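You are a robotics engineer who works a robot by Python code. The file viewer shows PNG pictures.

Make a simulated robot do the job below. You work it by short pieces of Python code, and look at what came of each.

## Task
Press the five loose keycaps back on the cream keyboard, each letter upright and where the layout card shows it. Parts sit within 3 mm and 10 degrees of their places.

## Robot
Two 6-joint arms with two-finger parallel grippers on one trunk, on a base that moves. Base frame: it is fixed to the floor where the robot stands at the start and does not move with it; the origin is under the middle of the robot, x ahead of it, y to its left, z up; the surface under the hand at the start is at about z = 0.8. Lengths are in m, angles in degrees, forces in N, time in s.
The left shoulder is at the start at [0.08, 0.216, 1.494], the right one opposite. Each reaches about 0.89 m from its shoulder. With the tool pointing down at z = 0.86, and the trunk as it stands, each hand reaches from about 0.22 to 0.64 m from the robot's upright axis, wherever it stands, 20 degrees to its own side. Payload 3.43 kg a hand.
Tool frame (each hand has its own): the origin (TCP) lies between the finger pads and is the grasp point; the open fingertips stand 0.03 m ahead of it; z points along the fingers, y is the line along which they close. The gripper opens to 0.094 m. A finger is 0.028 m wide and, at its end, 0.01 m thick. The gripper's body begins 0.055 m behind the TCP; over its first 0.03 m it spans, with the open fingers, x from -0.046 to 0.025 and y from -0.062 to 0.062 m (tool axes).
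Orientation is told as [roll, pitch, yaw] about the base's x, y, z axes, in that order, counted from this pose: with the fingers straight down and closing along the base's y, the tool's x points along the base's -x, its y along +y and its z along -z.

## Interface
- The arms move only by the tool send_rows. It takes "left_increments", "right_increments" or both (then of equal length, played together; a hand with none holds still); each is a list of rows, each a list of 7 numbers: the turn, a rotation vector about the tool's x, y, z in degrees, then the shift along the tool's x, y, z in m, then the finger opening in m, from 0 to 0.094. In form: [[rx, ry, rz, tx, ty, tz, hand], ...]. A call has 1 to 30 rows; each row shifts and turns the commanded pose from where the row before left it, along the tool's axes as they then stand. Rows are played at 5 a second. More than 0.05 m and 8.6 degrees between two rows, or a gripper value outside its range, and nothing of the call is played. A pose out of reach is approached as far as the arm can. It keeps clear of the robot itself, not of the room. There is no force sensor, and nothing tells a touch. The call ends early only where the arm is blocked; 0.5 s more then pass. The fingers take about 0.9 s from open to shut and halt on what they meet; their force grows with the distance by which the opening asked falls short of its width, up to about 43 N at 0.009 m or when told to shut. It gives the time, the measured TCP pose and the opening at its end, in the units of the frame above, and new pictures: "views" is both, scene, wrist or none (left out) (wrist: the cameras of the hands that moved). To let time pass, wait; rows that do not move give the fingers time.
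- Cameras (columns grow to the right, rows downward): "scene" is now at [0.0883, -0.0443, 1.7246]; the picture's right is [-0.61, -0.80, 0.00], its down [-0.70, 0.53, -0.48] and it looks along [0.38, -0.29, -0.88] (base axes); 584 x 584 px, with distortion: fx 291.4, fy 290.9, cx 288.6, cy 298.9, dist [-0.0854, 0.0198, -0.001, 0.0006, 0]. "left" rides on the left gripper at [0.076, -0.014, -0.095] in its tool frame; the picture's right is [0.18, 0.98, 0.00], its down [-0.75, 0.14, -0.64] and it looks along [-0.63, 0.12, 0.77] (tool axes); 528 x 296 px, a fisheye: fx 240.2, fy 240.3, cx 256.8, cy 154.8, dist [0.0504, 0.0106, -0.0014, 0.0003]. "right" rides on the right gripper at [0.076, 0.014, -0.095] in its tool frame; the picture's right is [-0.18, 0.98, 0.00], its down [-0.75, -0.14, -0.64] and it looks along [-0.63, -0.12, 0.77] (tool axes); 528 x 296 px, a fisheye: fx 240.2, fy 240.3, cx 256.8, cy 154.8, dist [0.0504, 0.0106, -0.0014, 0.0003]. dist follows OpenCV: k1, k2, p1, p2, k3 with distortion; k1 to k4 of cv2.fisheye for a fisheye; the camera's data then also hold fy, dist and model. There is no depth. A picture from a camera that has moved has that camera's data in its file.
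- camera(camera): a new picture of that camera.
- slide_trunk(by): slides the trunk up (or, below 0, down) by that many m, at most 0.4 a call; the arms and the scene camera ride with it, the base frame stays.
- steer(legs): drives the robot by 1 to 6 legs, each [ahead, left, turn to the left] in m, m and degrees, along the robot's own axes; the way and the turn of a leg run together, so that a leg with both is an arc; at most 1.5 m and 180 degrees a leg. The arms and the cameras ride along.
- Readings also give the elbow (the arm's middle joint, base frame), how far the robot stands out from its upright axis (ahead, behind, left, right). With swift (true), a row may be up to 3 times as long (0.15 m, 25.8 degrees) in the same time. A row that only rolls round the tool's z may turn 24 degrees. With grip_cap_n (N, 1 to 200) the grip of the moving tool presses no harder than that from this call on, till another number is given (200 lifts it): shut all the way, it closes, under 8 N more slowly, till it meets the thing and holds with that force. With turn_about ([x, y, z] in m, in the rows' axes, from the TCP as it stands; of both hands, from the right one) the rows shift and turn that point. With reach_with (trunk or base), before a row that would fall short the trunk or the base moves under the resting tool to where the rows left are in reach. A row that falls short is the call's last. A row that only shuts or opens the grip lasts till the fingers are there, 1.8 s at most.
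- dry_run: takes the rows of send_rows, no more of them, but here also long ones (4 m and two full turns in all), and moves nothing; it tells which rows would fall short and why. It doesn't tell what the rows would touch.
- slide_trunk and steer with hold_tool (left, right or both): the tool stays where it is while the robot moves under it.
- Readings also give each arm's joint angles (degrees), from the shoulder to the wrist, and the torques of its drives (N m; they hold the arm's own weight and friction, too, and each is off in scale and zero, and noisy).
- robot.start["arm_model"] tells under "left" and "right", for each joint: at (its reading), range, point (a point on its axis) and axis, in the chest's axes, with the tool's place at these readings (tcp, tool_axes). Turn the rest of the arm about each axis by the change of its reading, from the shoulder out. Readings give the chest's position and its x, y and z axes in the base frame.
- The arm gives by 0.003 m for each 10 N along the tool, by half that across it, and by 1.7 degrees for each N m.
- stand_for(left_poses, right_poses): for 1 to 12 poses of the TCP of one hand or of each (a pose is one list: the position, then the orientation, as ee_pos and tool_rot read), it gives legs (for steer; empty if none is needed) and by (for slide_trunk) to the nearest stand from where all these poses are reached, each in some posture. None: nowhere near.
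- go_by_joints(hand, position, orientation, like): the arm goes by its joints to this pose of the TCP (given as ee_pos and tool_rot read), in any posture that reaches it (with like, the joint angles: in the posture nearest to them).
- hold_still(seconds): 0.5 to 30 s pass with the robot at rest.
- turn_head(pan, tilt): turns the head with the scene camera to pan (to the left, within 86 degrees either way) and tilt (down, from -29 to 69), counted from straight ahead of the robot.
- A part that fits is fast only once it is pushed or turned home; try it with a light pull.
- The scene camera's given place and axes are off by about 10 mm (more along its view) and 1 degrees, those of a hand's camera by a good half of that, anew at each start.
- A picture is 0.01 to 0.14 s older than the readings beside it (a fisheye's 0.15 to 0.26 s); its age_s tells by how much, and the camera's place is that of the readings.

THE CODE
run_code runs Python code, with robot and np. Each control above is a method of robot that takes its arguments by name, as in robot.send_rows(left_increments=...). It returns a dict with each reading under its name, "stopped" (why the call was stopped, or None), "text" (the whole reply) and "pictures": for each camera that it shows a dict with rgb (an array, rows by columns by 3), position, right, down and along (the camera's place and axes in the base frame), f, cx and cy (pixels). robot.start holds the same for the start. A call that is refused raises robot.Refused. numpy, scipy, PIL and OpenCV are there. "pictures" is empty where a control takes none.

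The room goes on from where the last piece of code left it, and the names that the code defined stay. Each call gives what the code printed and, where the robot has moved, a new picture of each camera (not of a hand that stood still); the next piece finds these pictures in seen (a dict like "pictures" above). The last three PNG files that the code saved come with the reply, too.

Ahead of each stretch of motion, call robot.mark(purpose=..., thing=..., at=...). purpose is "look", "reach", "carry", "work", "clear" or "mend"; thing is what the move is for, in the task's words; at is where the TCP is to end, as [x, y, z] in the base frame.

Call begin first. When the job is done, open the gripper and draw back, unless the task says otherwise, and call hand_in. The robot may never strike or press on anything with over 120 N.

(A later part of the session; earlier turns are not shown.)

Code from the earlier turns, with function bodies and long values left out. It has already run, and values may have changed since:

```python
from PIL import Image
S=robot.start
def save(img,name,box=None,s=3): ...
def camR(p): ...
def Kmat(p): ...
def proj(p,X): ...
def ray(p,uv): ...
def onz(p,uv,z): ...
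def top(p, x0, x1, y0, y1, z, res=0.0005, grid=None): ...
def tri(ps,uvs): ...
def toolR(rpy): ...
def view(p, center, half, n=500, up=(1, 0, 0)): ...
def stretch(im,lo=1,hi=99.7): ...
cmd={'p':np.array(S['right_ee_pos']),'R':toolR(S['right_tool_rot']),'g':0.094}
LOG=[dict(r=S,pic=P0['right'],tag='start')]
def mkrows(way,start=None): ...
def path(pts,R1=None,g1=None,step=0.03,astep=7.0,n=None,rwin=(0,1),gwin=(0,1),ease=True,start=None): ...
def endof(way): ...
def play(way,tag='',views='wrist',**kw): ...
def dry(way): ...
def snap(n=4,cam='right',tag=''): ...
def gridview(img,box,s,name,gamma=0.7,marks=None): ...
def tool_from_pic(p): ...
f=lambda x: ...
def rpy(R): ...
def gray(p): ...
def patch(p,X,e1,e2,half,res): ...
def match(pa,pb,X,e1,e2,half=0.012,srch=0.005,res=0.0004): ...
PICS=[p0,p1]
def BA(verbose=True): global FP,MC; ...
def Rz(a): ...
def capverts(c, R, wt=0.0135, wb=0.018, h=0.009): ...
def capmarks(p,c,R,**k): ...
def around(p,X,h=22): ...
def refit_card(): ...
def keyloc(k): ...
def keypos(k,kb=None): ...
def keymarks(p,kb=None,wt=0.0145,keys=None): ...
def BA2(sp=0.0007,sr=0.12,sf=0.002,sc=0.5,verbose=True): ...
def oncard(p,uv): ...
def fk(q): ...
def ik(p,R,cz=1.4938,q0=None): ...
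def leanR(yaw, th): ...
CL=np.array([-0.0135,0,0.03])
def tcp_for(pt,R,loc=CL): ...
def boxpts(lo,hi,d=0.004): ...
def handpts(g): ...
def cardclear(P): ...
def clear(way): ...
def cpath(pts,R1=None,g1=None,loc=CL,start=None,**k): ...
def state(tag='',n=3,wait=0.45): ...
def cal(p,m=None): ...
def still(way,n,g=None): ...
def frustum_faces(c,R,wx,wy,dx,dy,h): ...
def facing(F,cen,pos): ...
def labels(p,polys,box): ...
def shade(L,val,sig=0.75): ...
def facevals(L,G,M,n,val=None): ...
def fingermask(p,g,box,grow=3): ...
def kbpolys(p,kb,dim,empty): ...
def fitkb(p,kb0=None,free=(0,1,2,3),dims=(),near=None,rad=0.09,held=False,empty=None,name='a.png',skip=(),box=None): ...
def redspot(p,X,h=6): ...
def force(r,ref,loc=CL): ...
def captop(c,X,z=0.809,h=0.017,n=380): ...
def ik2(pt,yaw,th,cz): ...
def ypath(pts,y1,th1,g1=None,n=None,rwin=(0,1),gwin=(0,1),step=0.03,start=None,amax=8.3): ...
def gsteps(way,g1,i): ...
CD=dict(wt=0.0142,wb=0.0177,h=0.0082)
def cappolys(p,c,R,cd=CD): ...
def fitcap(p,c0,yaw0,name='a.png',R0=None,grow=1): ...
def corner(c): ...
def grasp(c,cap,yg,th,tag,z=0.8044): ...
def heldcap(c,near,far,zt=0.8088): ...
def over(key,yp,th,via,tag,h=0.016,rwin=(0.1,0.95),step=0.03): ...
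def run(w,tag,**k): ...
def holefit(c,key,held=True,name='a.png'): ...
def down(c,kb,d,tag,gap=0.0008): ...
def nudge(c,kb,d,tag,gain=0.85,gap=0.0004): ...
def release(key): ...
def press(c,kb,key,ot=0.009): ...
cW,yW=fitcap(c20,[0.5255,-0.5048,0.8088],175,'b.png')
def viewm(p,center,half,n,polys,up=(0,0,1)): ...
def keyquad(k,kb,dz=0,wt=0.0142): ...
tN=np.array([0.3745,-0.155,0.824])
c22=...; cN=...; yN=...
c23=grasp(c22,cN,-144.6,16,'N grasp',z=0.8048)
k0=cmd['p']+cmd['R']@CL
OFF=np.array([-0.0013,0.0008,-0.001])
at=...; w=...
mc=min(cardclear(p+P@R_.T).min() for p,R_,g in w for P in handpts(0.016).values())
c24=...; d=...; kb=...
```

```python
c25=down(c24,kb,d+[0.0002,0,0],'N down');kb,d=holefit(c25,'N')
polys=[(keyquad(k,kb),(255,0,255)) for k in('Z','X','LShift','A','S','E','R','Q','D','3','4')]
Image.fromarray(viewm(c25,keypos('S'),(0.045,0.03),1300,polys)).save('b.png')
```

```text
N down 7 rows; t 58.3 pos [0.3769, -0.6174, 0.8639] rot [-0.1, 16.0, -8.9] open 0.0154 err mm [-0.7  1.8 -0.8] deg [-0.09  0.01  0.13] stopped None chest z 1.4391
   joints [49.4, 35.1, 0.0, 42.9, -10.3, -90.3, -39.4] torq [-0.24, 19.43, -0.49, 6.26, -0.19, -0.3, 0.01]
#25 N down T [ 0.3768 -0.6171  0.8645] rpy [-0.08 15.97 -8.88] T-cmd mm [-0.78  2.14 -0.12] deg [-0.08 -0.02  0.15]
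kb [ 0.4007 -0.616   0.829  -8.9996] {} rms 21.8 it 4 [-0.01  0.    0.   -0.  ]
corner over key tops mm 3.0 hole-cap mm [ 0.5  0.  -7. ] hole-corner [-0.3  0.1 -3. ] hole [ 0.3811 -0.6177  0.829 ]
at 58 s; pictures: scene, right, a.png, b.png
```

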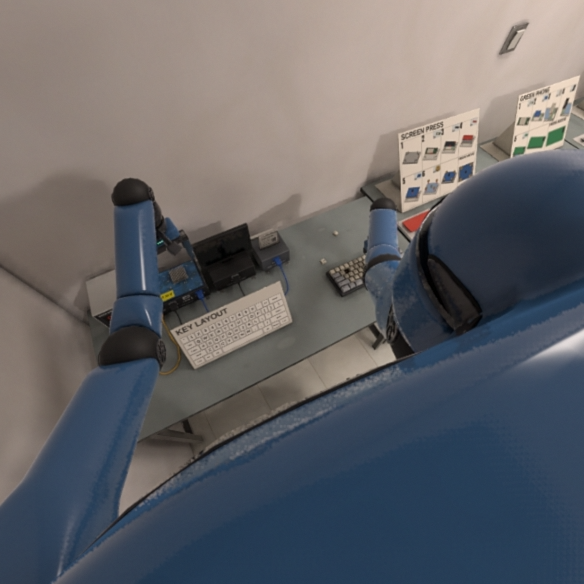

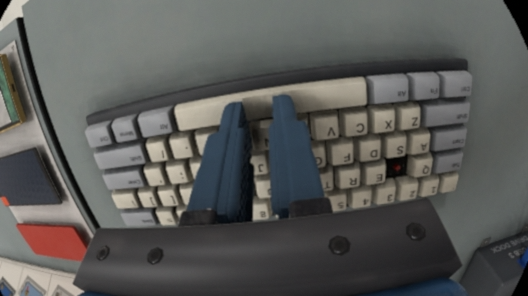

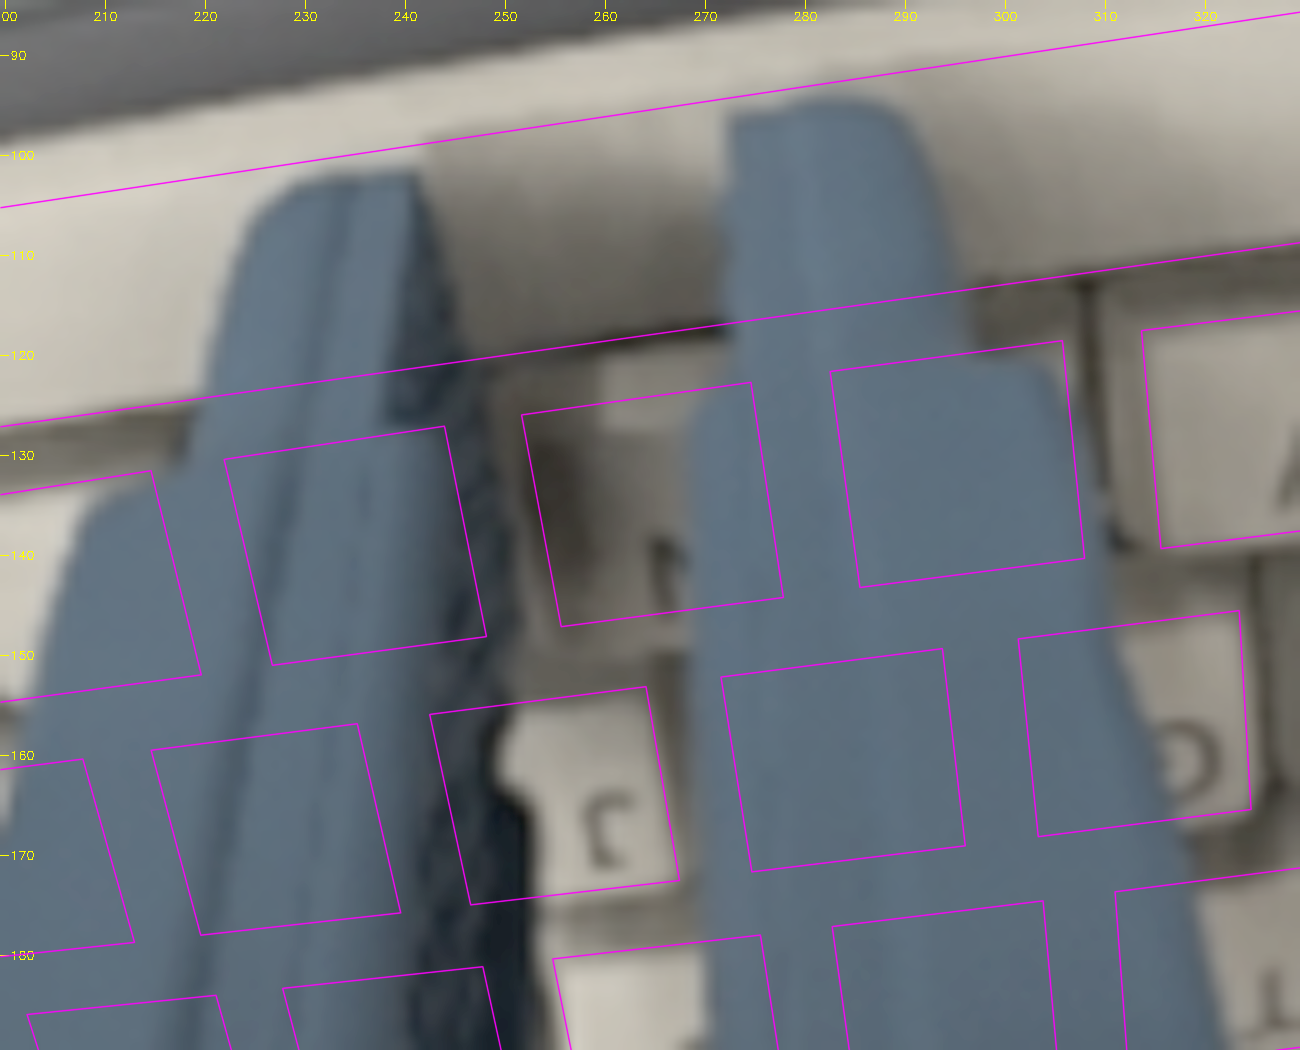

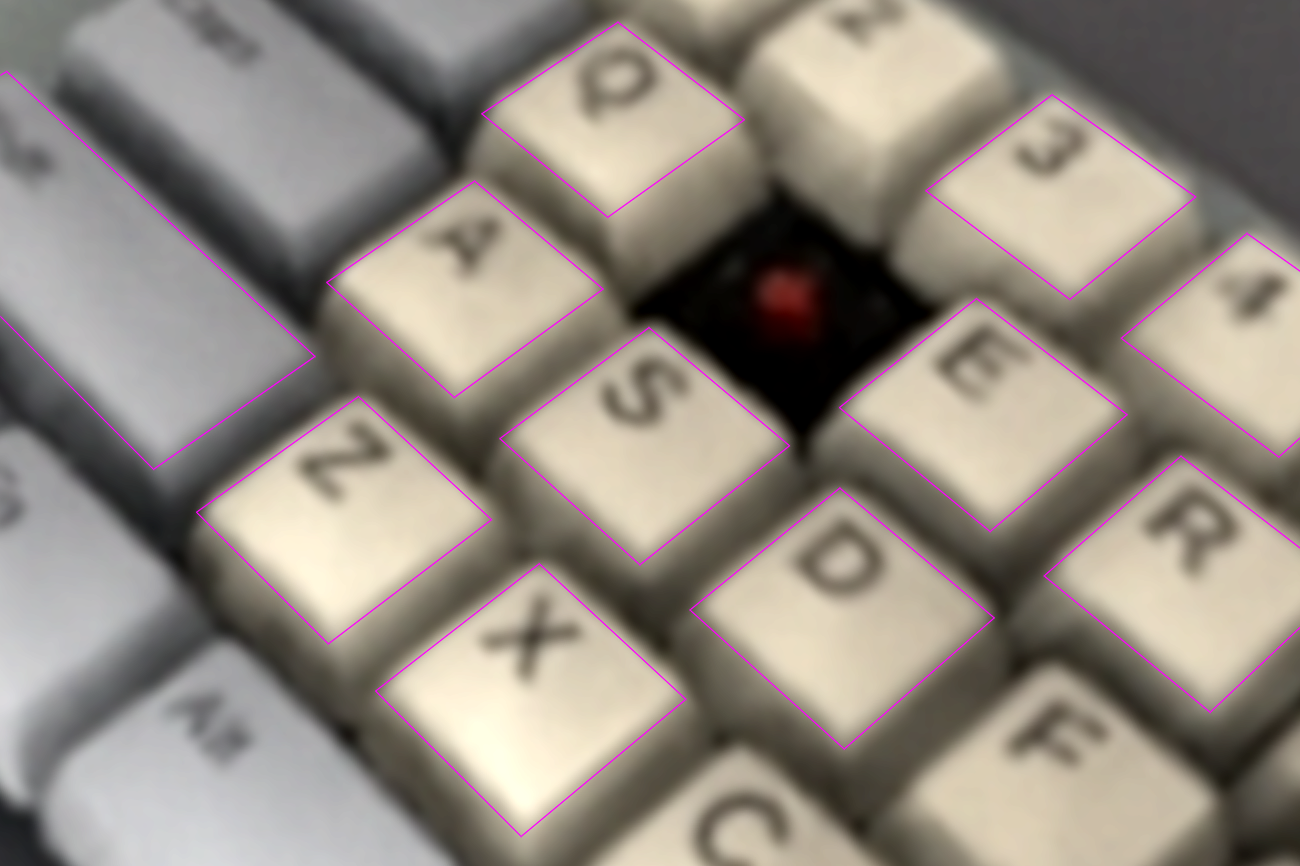

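```python
c26=nudge(c25,kb,d+[0.0002,0,0],'N centre',gain=0.7,gap=0.0008);kb,d=holefit(c26,'N')
if np.abs(d[:2]).max()<0.0009:
    c27=release('N');kb,d=holefit(c27,'N',False,'b.png')
```

```text
N centre 4 rows; t 59.2 pos [0.3766, -0.6185, 0.8615] rot [-0.1, 16.0, -8.9] open 0.0154 err mm [-1.5  0.7 -1. ] deg [-0.09  0.01  0.13] stopped None chest z 1.4391
   joints [49.4, 35.5, 0.0, 41.7, -10.3, -89.5, -39.3] torq [-0.41, 18.33, -0.43, 6.39, -0.1, -0.18, 0.0]
#26 N centre T [ 0.3775 -0.6179  0.8617] rpy [-0.07 15.98 -8.88] T-cmd mm [-0.64  1.3  -0.76] deg [-0.07 -0.01  0.14]
kb [ 0.4009 -0.6166  0.8287 -9.0327] {} rms 21.2 it 4 [-0.01 -0.    0.01 -0.  ]
corner over key tops mm 0.4 hole-cap mm [ 0.1  0.3 -4.5] hole-corner [-0.8  0.4 -0.4] hole [ 0.3814 -0.6183  0.8287]
N release 6 rows; t 61.0 pos [0.3762, -0.6194, 0.8729] rot [-0.1, 16.0, -8.8] open 0.0222 err mm [-1.9 -0.2 -0.6] deg [-0.09  0.01  0.23] stopped None chest z 1.4391
   joints [49.4, 34.5, 0.0, 45.8, -10.3, -92.5, -39.9] torq [-0.1, 18.65, -0.33, 6.21, -0.22, -0.38, 0.0]
#27 N release T [ 0.3769 -0.6184  0.8735] rpy [-0.06 16.   -8.82] T-cmd mm [-1.23  0.83  0.02] deg [-0.06  0.01  0.19]
kb [ 0.4005 -0.6168  0.8296 -8.9998] {} rms 19.5 it 4 [-0.01 -0.    0.01 -0.  ]
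corner over key tops mm 11.4 hole-cap mm [  0.3   0.5 -15.4] hole-corner [ -0.5   0.6 -11.4] hole [ 0.381  -0.6185  0.8296]
at 61 s; pictures: scene, right, a.png, b.png
```

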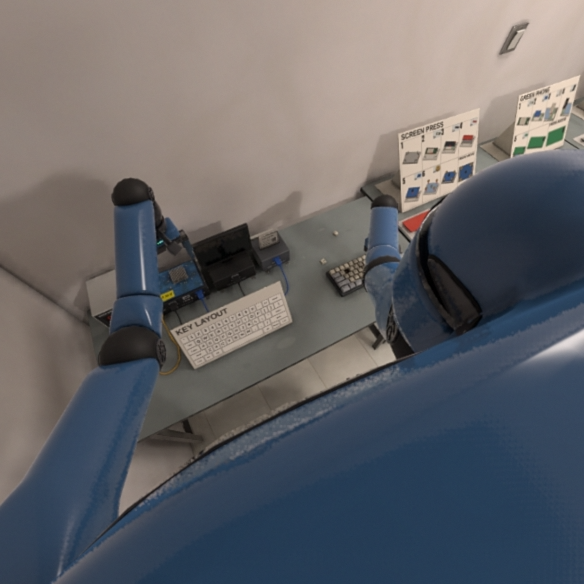

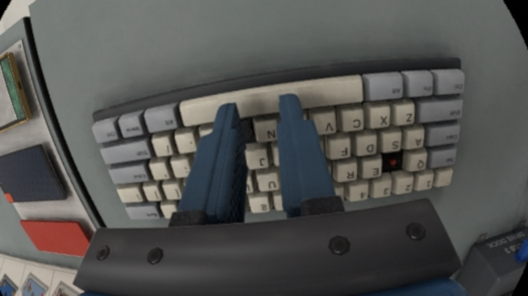

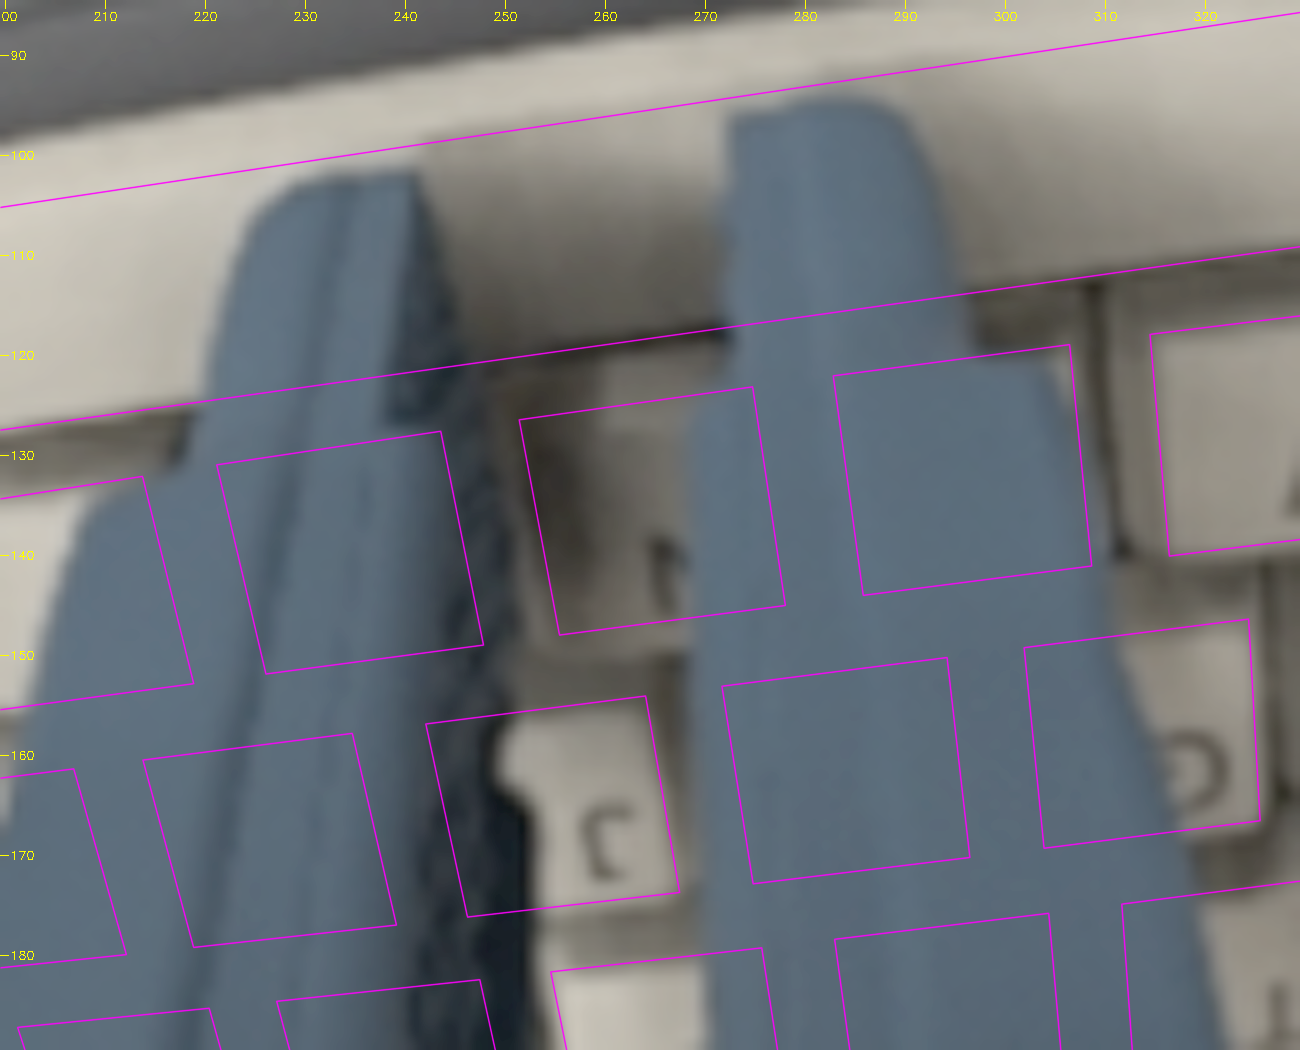

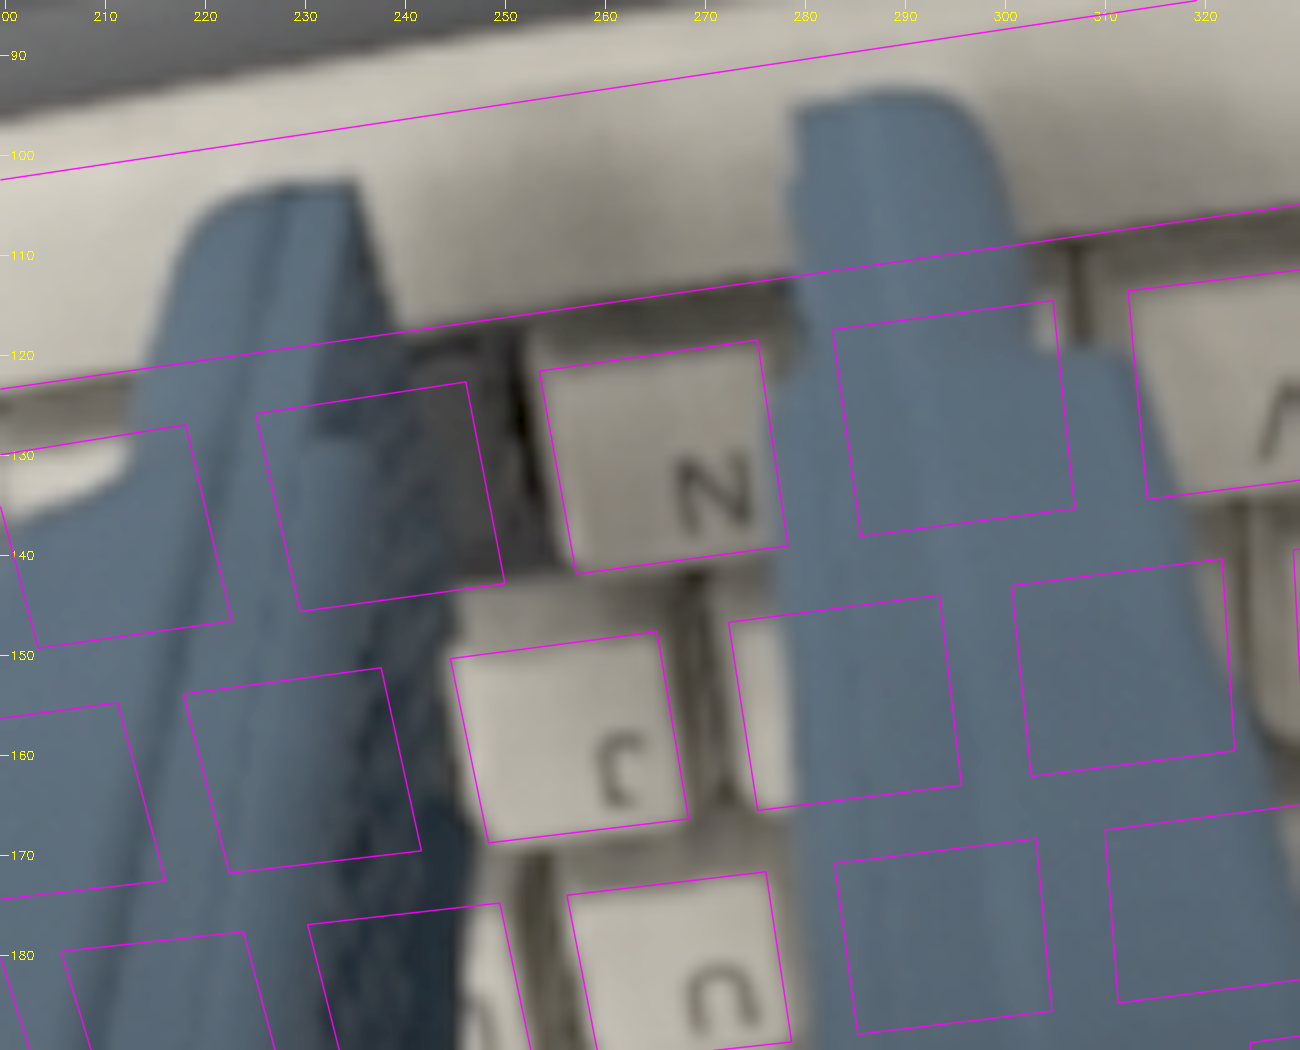

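```python
for z in(0,0.001,0.002): fitcap(c27,keypos('N',kb)+[0,0,z],-9,None)
c28=press(c27,kb,'N',ot=0.012)
EMPTY=set('MW')
pl=snap(2,'left');L0=S['pictures']['left']
a=gridview(L0['rgb'],(0,0,528,200),3,None,0.7);b=gridview(pl['rgb'],(0,0,528,200),3,None,0.7)
Image.fromarray(np.vstack([a,b])).save('a.png');print(pl['position'],L0['position'])
```

```text
cap [ 0.3808 -0.6186  0.8296] yaw -10.7 it 4 rms 7.7
cap [ 0.3805 -0.6185  0.8306] yaw -10.7 it 5 rms 7.7
cap [ 0.3802 -0.6185  0.8316] yaw -10.4 it 7 rms 8.1
N press 9 rows; t 64.2 pos [0.3763, -0.6191, 0.8617] rot [-0.2, 16.0, -8.9] open 0.0 err mm [-0.7 -0.6 11.6] deg [-0.19  0.03  0.16] stopped None chest z 1.439
   joints [49.4, 36.9, 0.0, 38.7, -10.4, -88.0, -39.0] torq [-1.15, 9.59, -0.43, 2.3, 0.92, 2.27, 0.02]
force [  5.8  -4.3 -25.4]
#28 N press T [ 0.3765 -0.6176  0.8615] rpy [-0.17 15.95 -8.87] T-cmd mm [-0.5   0.93 11.34] deg [-0.17 -0.03  0.18]
kb [ 0.4009 -0.6165  0.8288 -9.0079] {} rms 17.4 it 3 [-0.01 -0.    0.   -0.  ]
corner over key tops mm 0.1 hole-cap mm [ 1.1  0.  -4.2] hole-corner [ 0.2  0.2 -0.1] hole [ 0.3813 -0.6182  0.8288]
[ 0.5558 -0.0639  1.1733] [ 0.5586 -0.0671  1.2277]
at 64 s; pictures: scene, right, left, a.png
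```

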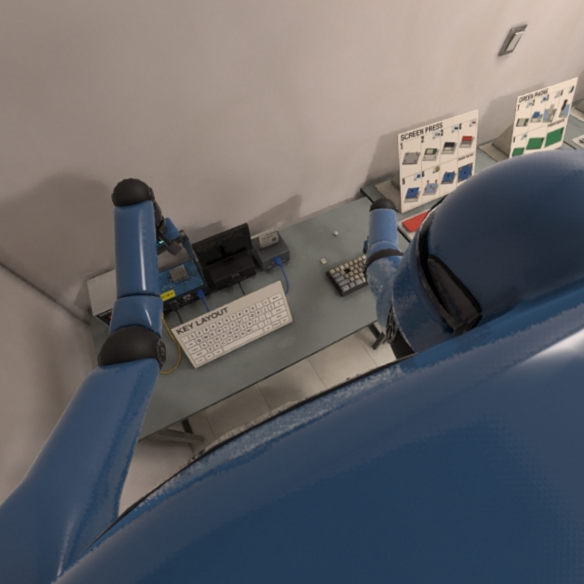

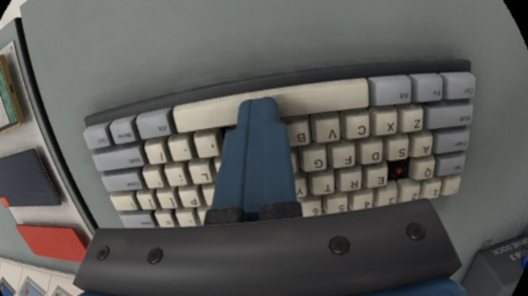

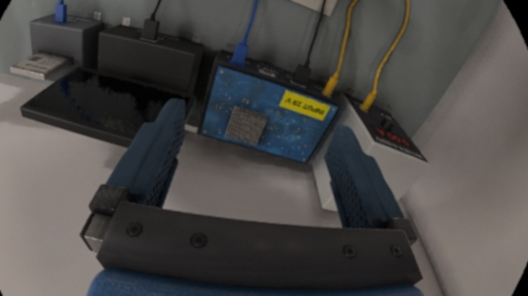

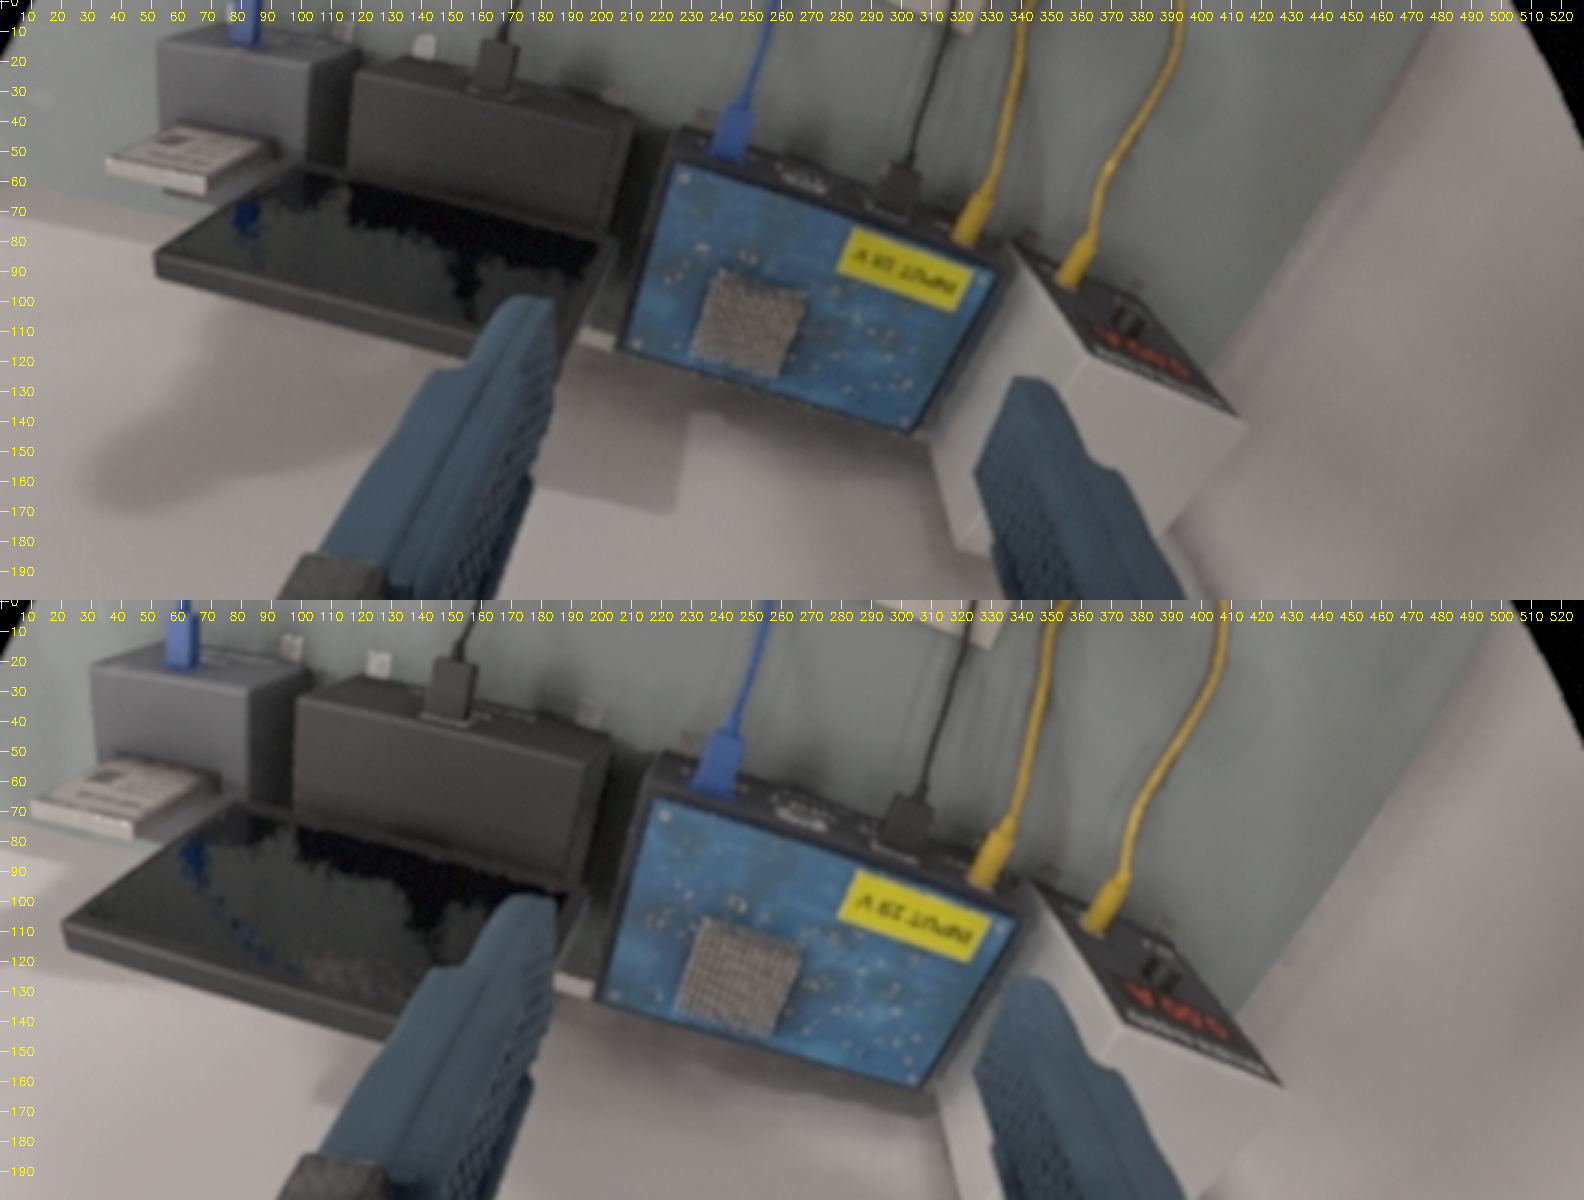

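```python
S0=S['pictures']['scene']
print('monitor top right',tri([L0,S0],[[51,86],[248.4,235]]),tri([L0,pl],[[51,86],[21,108]]))
print('psu',tri([L0,pl],[[363,122],[371,143]]),tri([L0,pl],[[414,141],[427,162]]))
print('board',tri([L0,pl],[[227.5,59],[221,71.5]]),tri([L0,pl],[[301,140],[304,159]]))
print('heatsink',tri([L0,S0],[[249,109],[183.5,283]]))
print('monitor top left',onz(S0,[196.4,256],0.95))
cM,yM=fitcap(cal(PICS[13]),[0.603,-0.629,0.8088],10)
for i in(8,11,0): fitcap(cal(PICS[i]),cM,yM,None)
for cz in(1.39,1.37,1.35,1.33):
    print(cz)
    for nm,pt,yaw,th in[('W',[.5265,-.5043,.804],-5,15),('W+',[.5265,-.5043,.86],-5,15),('hW',keypos('W'),-189,20),('hW+',keypos('W')+[0,0,.04],-189,15),('M',[*cM[:2],.804],yM-180,35),('M',[*cM[:2],.804],yM-180,42),('M+',[*cM[:2],.85],yM-180,38),('hM',keypos('M'),-189,38),('hN+',keypos('N')+[0,0,.04],-9,16)]:
        print('  ',nm,th,*ik2(pt,yaw,th,cz))
```

```text
monitor top right (array([ 0.70691058, -0.34199321,  0.9600401 ]), [array([-0.1,  0.2]), array([0. , 0.1])]) (array([ 0.68525687, -0.30416782,  0.99648193]), [array([-0.2, -0.8]), array([0.3, 0.9])])
psu (array([0.72297664, 0.14201027, 0.90389099]), [array([-1. ,  0.3]), array([ 1.1, -0.4])]) (array([0.72352638, 0.24500049, 0.92680118]), [array([-0.2, -0.1]), array([0.2, 0. ])])
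board (array([ 0.68280994, -0.09237242,  0.84762211]), [array([-0.2,  0. ]), array([ 0.3, -0.1])]) (array([0.80567804, 0.0643556 , 0.8642136 ]), [array([ 0.1, -0.2]), array([-0.1,  0.1])])
heatsink (array([ 0.73814378, -0.06043715,  0.88340713]), [array([-8.7, -7.2]), array([-5.4,  0.1])])
monitor top left [[ 0.74582143 -0.15746064  0.95      ]]
Traceback (most recent call last):
  File "code49", line 8, in <module>
    cM,yM=fitcap(cal(PICS[13]),[0.603,-0.629,0.8088],10)
          ~~~~~~^^^^^^^^^^^^^^^^^^^^^^^^^^^^^^^^^^^^^^^^
  File "code34", line 18, in fitcap
    val=facevals(L,G,M,10);I=shade(L,val);e=G-I;W=M/np.sqrt(1+(e/15)**2);J=[]
  File "code24", line 21, in facevals
    Lr=L.ravel();Mu=up(M);cnt=np.bincount(Lr,Mu,n)+3
                              ~~~~~~~~~~~^^^^^^^^^
ValueError: The weights and list don't have the same length.
at 64 s; pictures: none, as the robot has not moved
```

```python
cM,yM=fitcap(cal(PICS[8]),[0.603,-0.629,0.8088],10)
for i in(11,0): fitcap(cal(PICS[i]),cM,yM,None)
for cz in(1.39,1.36,1.34,1.32):
    print(cz)
    for nm,pt,yaw,th in[('W',[.5265,-.5043,.804],-5,15),('W+',[.5265,-.5043,.86],-5,15),('hW',keypos('W'),-189,20),('hW+',keypos('W')+[0,0,.04],-189,15),('M',[*cM[:2],.804],yM-180,35),('M',[*cM[:2],.804],yM-180,42),('M+',[*cM[:2],.85],yM-180,38),('hM',keypos('M'),-189,38),('hN+',keypos('N')+[0,0,.04],-9,16)]:
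        print('  ',nm,th,*ik2(pt,yaw,th,cz))
```

```text
cap [ 0.6001 -0.6291  0.8088] yaw 10.5 it 24 rms 10.6
Traceback (most recent call last):
  File "code50", line 3, in <module>
    for i in(11,0): fitcap(cal(PICS[i]),cM,yM,None)
                    ~~~~~~^^^^^^^^^^^^^^^^^^^^^^^^^
  File "code34", line 18, in fitcap
    val=facevals(L,G,M,10);I=shade(L,val);e=G-I;W=M/np.sqrt(1+(e/15)**2);J=[]
  File "code24", line 21, in facevals
    Lr=L.ravel();Mu=up(M);cnt=np.bincount(Lr,Mu,n)+3
                              ~~~~~~~~~~~^^^^^^^^^
ValueError: The weights and list don't have the same length.
at 64 s; pictures: a.png
```

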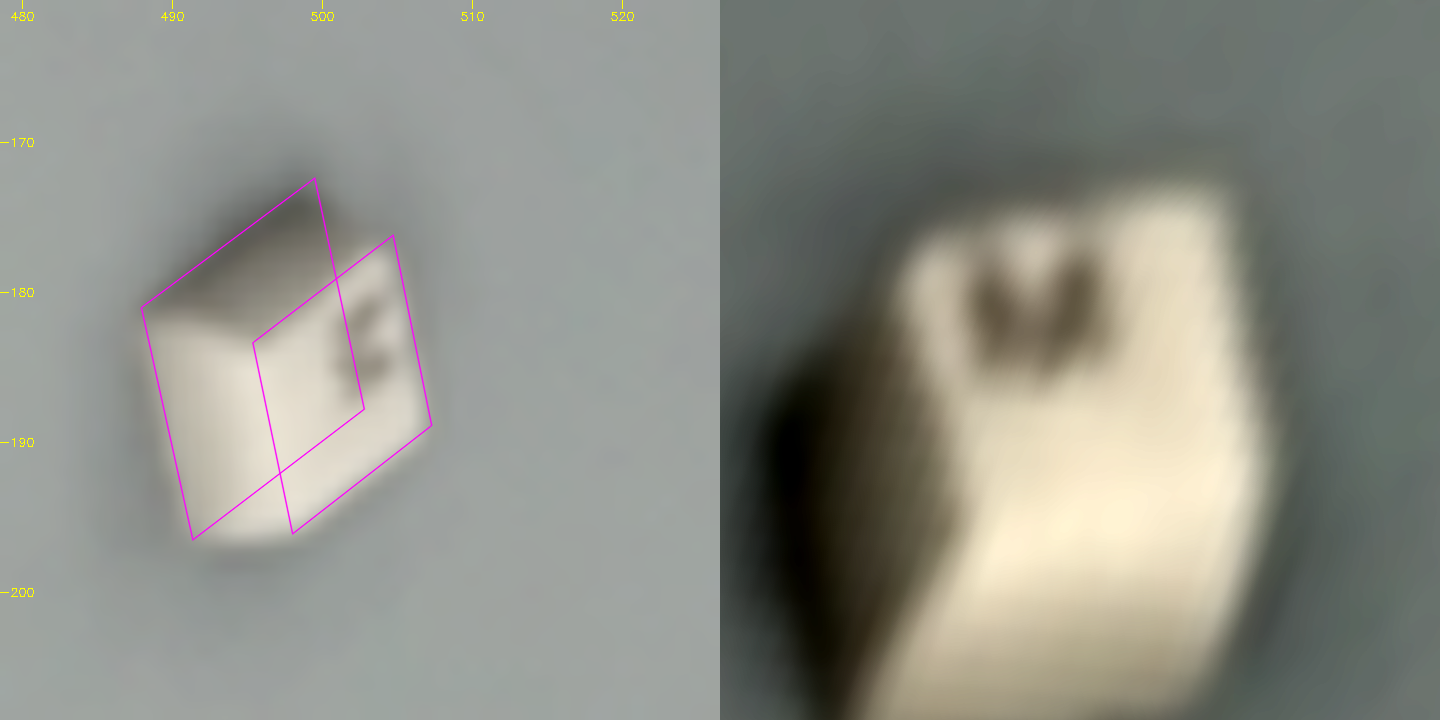

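```python
for cz in(1.39,1.36,1.34,1.32):
    print(cz)
    for nm,pt,yaw,th in[('W',[.5265,-.5043,.804],-5,15),('W+',[.5265,-.5043,.86],-5,15),('hW',keypos('W'),-189,20),('hW+',keypos('W')+[0,0,.04],-189,15),('M',[*cM[:2],.804],yM-180,35),('M',[*cM[:2],.804],yM-180,42),('M+',[*cM[:2],.85],yM-180,38),('hM',keypos('M'),-189,38),('hN+',keypos('N')+[0,0,.04],-9,16)]:
        print('  ',nm,th,*ik2(pt,yaw,th,cz))
```

```text
1.39
   W 15 [ 31.  44.  30.  -6. -88. -25.] 0.0
   W+ 15 [  31.   39.   50.   -7. -103.  -26.] 0.0
   hW 20 [ 47.  10.  89.  12. -83. 142.] 0.0
   hW+ 15 [ 45.  14.  93.   9. -94. 145.] 0.0
   M 35 [ 46.  50.  12.  38. -41. 101.] 8.5
   M 42 [ 48.  48.  12.  49. -41.  92.] 8.1
   M+ 38 [ 48.  48.  25.  39. -57. 104.] 0.0
   hM 38 [ 67.  12.  80.  33. -73. 118.] 0.0
   hN+ 16 [  49.   32.   65.  -11. -108.  -43.] 0.0
1.36
   W 15 [ 31.  40.  43.  -6. -97. -26.] 0.0
   W+ 15 [  31.   39.   56.   -7. -108.  -27.] 0.0
   hW 20 [ 47.  11.  94.  12. -89. 143.] 0.0
   hW+ 15 [ 45.  15.  97.   9. -99. 146.] 0.0
   M 35 [ 47.  53.  12.  38. -50. 102.] 2.0
   M 42 [ 49.  51.  12.  48. -49.  93.] 1.5
   M+ 38 [ 48.  43.  39.  35. -65. 111.] 0.0
   hM 38 [ 67.  12.  86.  32. -78. 121.] 0.0
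   hN+ 16 [  49.   32.   70.  -11. -113.  -44.] 0.0
1.34
   W 15 [  31.   39.   48.   -7. -101.  -26.] 0.0
   W+ 15 [  31.   39.   60.   -7. -112.  -27.] 0.0
   hW 20 [ 47.  11.  97.  12. -92. 144.] 0.0
   hW+ 15 [  45.   16.   99.    9. -102.  146.] 0.0
   M 35 [ 48.  48.  26.  35. -59. 108.] 0.0
   M 42 [ 50.  45.  28.  43. -58. 102.] 0.0
   M+ 38 [ 48.  42.  45.  34. -69. 114.] 0.0
   hM 38 [ 67.  12.  89.  32. -81. 122.] 0.0
   hN+ 16 [  49.   30.   76.  -12. -115.  -45.] 3.3
1.32
   W 15 [  31.   39.   53.   -7. -105.  -27.] 0.0
   W+ 15 [  31.   38.   64.   -7. -115.  -28.] 0.8
   hW 20 [ 47.  12.  99.  12. -95. 145.] 0.0
   hW+ 15 [  45.   17.  101.    9. -106.  147.] 0.0
   M 35 [ 48.  45.  36.  33. -65. 112.] 0.0
   M 42 [ 50.  42.  38.  41. -63. 107.] 0.0
   M+ 38 [ 48.  41.  50.  33. -73. 116.] 0.0
   hM 38 [ 67.  13.  92.  32. -84. 124.] 0.0
   hN+ 16 [  49.   28.   83.  -13. -115.  -46.] 8.6
at 64 s; pictures: none, as the robot has not moved
```

```python
k0=cmd['p']+cmd['R']@CL
tW=np.array([0.5268,-0.5043,0.827])
w=ypath([k0+[0,0,0.045],tW+[0,0,0.11]-OFF],-5,14,rwin=(0.2,0.9),step=0.035)
w=gsteps(w,0.027,3);dry(w)
robot.mark(purpose='reach',thing='keycap W',at=[float(v) for v in tcp_for([*tW[:2],0.805],leanR(-5,14))])
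r=run(w,'W above',views='none');cmd['yt']=(-5,14)
if r['stopped'] is None:
    z0=r['chest position'][2]
    r=robot.slide_trunk(by=-0.11);LOG.append(dict(r=r));print(r['clock'],r['stopped'],r['right_ee_pos'],r['right_tool_rot'],r['chest position'],r['left_ee_pos'],r['right_joint angles'])
    cmd['p']=cmd['p']+[0,0,-0.11]
    r=robot.hold_still(seconds=0.5);LOG.append(dict(r=r));print(r['right_ee_pos'],r['chest position'])
    c29=state('W pre',wait=0);print('corner',corner(c29).round(4))
    cW,yW=fitcap(c29,cW,175)
    save(c29['rgb'],'b.png',None,3)
```

```text
every row is in reach
W above 9 rows; t 66.5 pos [0.5234, -0.5052, 0.969] rot [0.2, 14.0, -4.8] open 0.027 err mm [ 1.1 -0.6 -1.4] deg [ 0.19 -0.02  0.15] stopped None chest z 1.4385
   joints [30.8, 38.2, 0.0, 56.8, -6.4, -107.7, -27.3] torq [-0.54, 19.77, -0.54, 6.75, -0.02, -0.44, 0.06]
68.3 None [0.5242, -0.5034, 0.8594] [0.2, 13.9, -4.8] [-0.0006, 0.0004, 1.329] [0.6361, -0.0529, 0.9691] [30.8, 38.1, 0.0, 57.2, -6.3, -107.9, -27.3]
[0.5225, -0.5054, 0.8587] [-0.0001, 0.0002, 1.329]
#29 W pre T [ 0.5227 -0.5038  0.859 ] rpy [ 0.15 14.04 -4.74] T-cmd mm [ 0.42  0.78 -1.35] deg [0.15 0.02 0.22]
corner [ 0.5285 -0.5042  0.8266]
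cap [ 0.5255 -0.5051  0.8088] yaw 174.4 it 12 rms 8.1
at 69 s; pictures: scene, right, left, a.png, b.png
```

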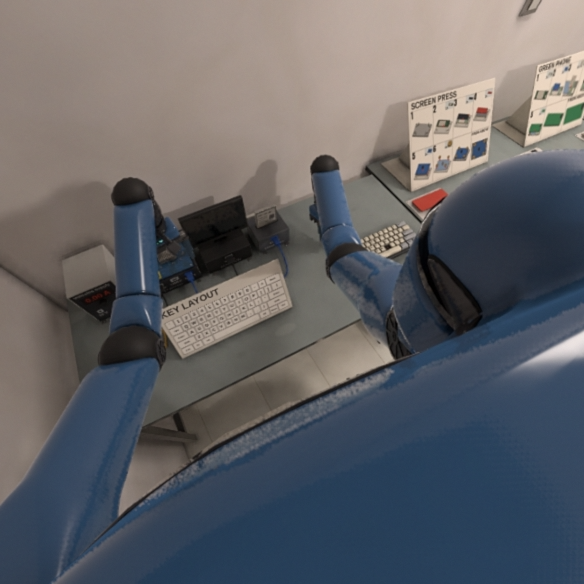

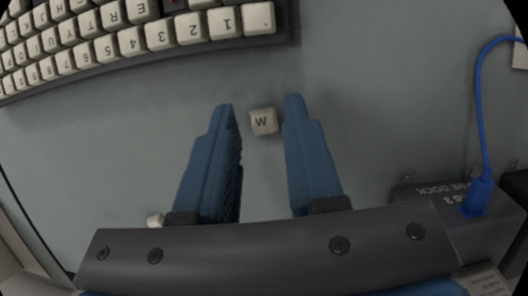

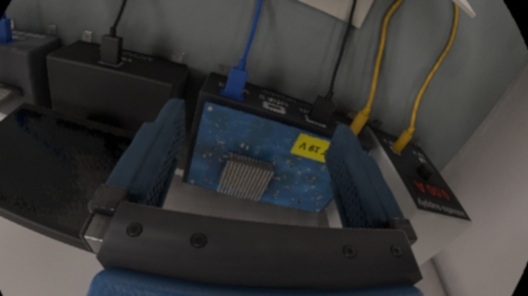

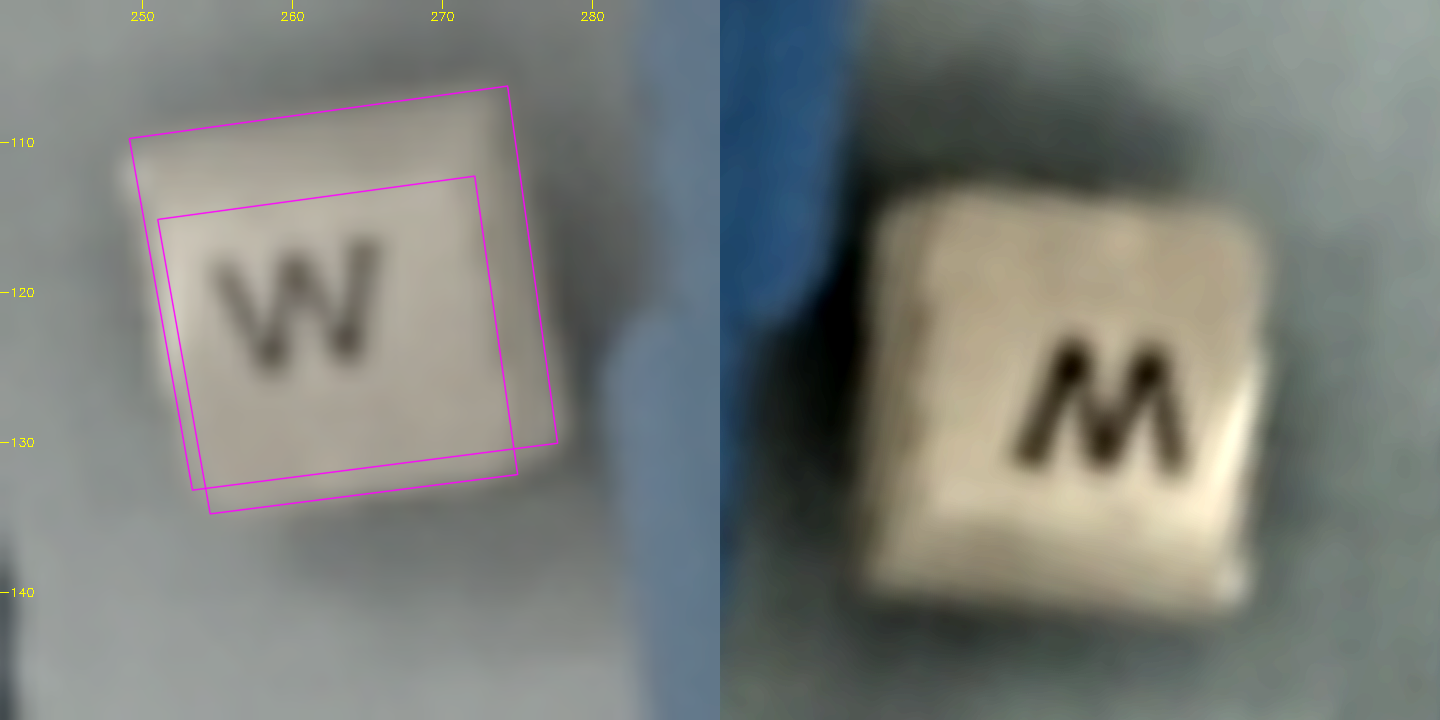

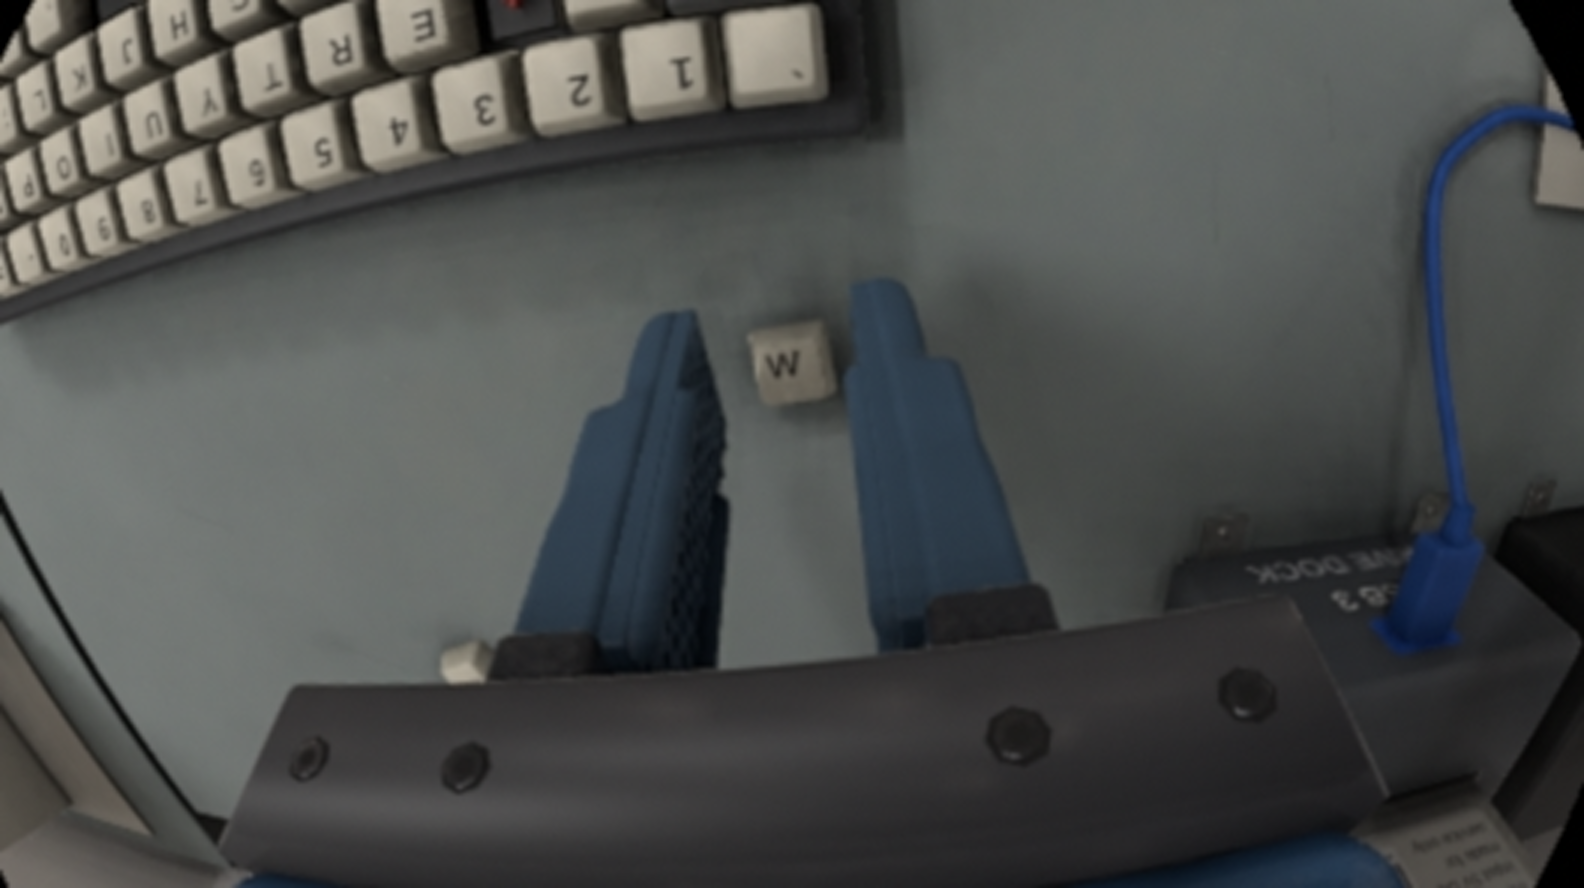

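```python
c30=grasp(c29,cW,-5.6,14,'W grasp',z=0.8044)
gridview(stretch(c30['rgb'],0.5,99.9),(235,105,290,165),16,'a.png',0.7,capmarks(c30,cW,Rz(yW),**CD))
```

```text
delta mm [ -1.9  -1.  -22.2]
W grasp 8 rows; t 71.6 pos [0.5201, -0.5046, 0.8367] rot [0.0, 13.9, -5.3] open 0.0157 err mm [-0.3  0.9 -1.4] deg [-0.01 -0.1   0.3 ] stopped None chest z 1.329
   joints [31.0, 37.9, 0.0, 53.5, -6.2, -103.8, -26.5] torq [-0.26, 20.47, -0.48, 6.4, -0.1, -0.31, 0.02]
#30 W grasp T [ 0.5205 -0.5035  0.8372] rpy [-0.05 13.81 -5.29] T-cmd mm [ 0.09  2.04 -0.98] deg [-0.07 -0.18  0.32]
corner [ 0.5264 -0.504   0.8048]
at 72 s; pictures: scene, right, a.png
```

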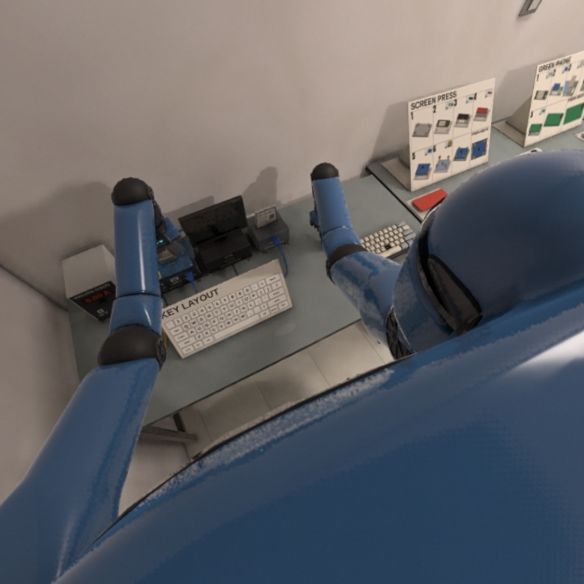

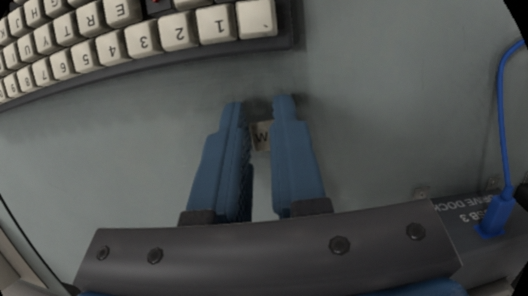

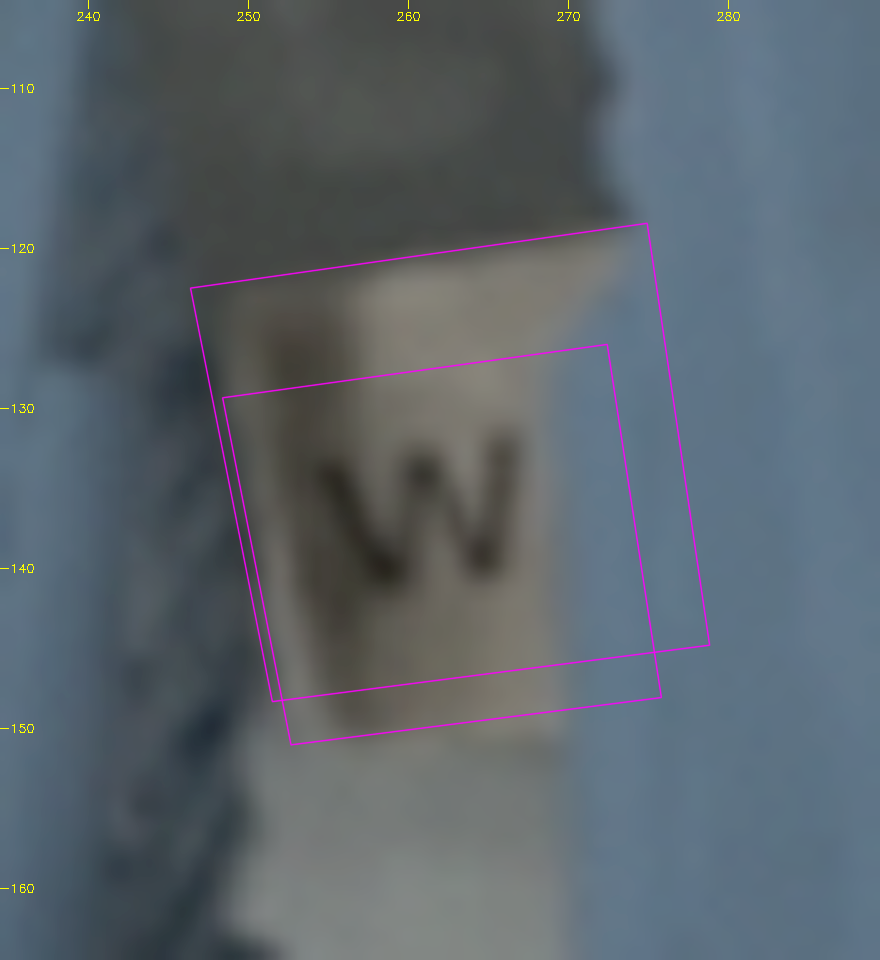

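```python
held_loc=heldcap(c30,[[258,121.3],[270,119.9]],[[258,151.4],[267,150.6]])
k0=cmd['p']+cmd['R']@CL;OFF=np.array([-0.0008,0.001,-0.001])
w,at=over('W',-189,14,[k0+[-0.003,0,0.052],keypos('W')+[0.02,0.005,0.032]],'W over',rwin=(0.06,0.99))
dry(w[:30])
robot.mark(purpose='carry',thing='keycap W',at=[float(v) for v in at])
r=run(w,'W over');cmd['yt']=(-189,14)
c31=state('W over',wait=0);kb,d=holefit(c31,'W')
polys=[(keyquad(k,kb),(255,0,255)) for k in('N','B','H','J',',','K','M')]
Image.fromarray(viewm(c31,keypos('N'),(0.045,0.03),1300,polys)).save('b.png')
```

```text
cap centre along lean dir, mm [-0.6 -0.4] [-0.2  0. ] depth 4.0
31 rows, card clearance 115
every row is in reach
W over 30 rows; t 77.9 pos [0.4404, -0.536, 0.8772] rot [0.2, 14.0, 171.2] open 0.0157 err mm [ 0.6  0.2 -1.6] deg [-0.19  0.03  0.15] stopped None chest z 1.329
   joints [45.1, 15.5, 0.0, 97.0, 8.3, -100.9, 146.1] torq [-0.12, 14.04, -0.49, 6.66, 0.22, 0.1, -0.01]
W over 1 rows; t 78.2 pos [0.4404, -0.5361, 0.8771] rot [0.2, 14.0, 171.4] open 0.0157 err mm [ 0.6  0.1 -1.7] deg [-0.19  0.03  0.35] stopped None chest z 1.329
   joints [45.1, 15.5, 0.0, 97.0, 8.3, -100.9, 146.1] torq [-0.34, 14.57, -0.46, 6.84, 0.17, 0.13, -0.01]
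#31 W over T [ 0.4409 -0.5342  0.8767] rpy [  0.19  14.02 171.33] T-cmd mm [ 1.03  1.94 -2.05] deg [-0.19  0.01  0.29]
kb [ 0.4022 -0.6164  0.8295 -9.0195] {} rms 15.6 it 4 [-0.   -0.   -0.01 -0.01]
corner over key tops mm 14.8 hole-cap mm [ -0.9  -1.3 -18.8] hole-corner [ -0.6  -1.3 -14.8] hole [ 0.4344 -0.5348  0.8295]
at 78 s; pictures: scene, right, a.png, b.png
```

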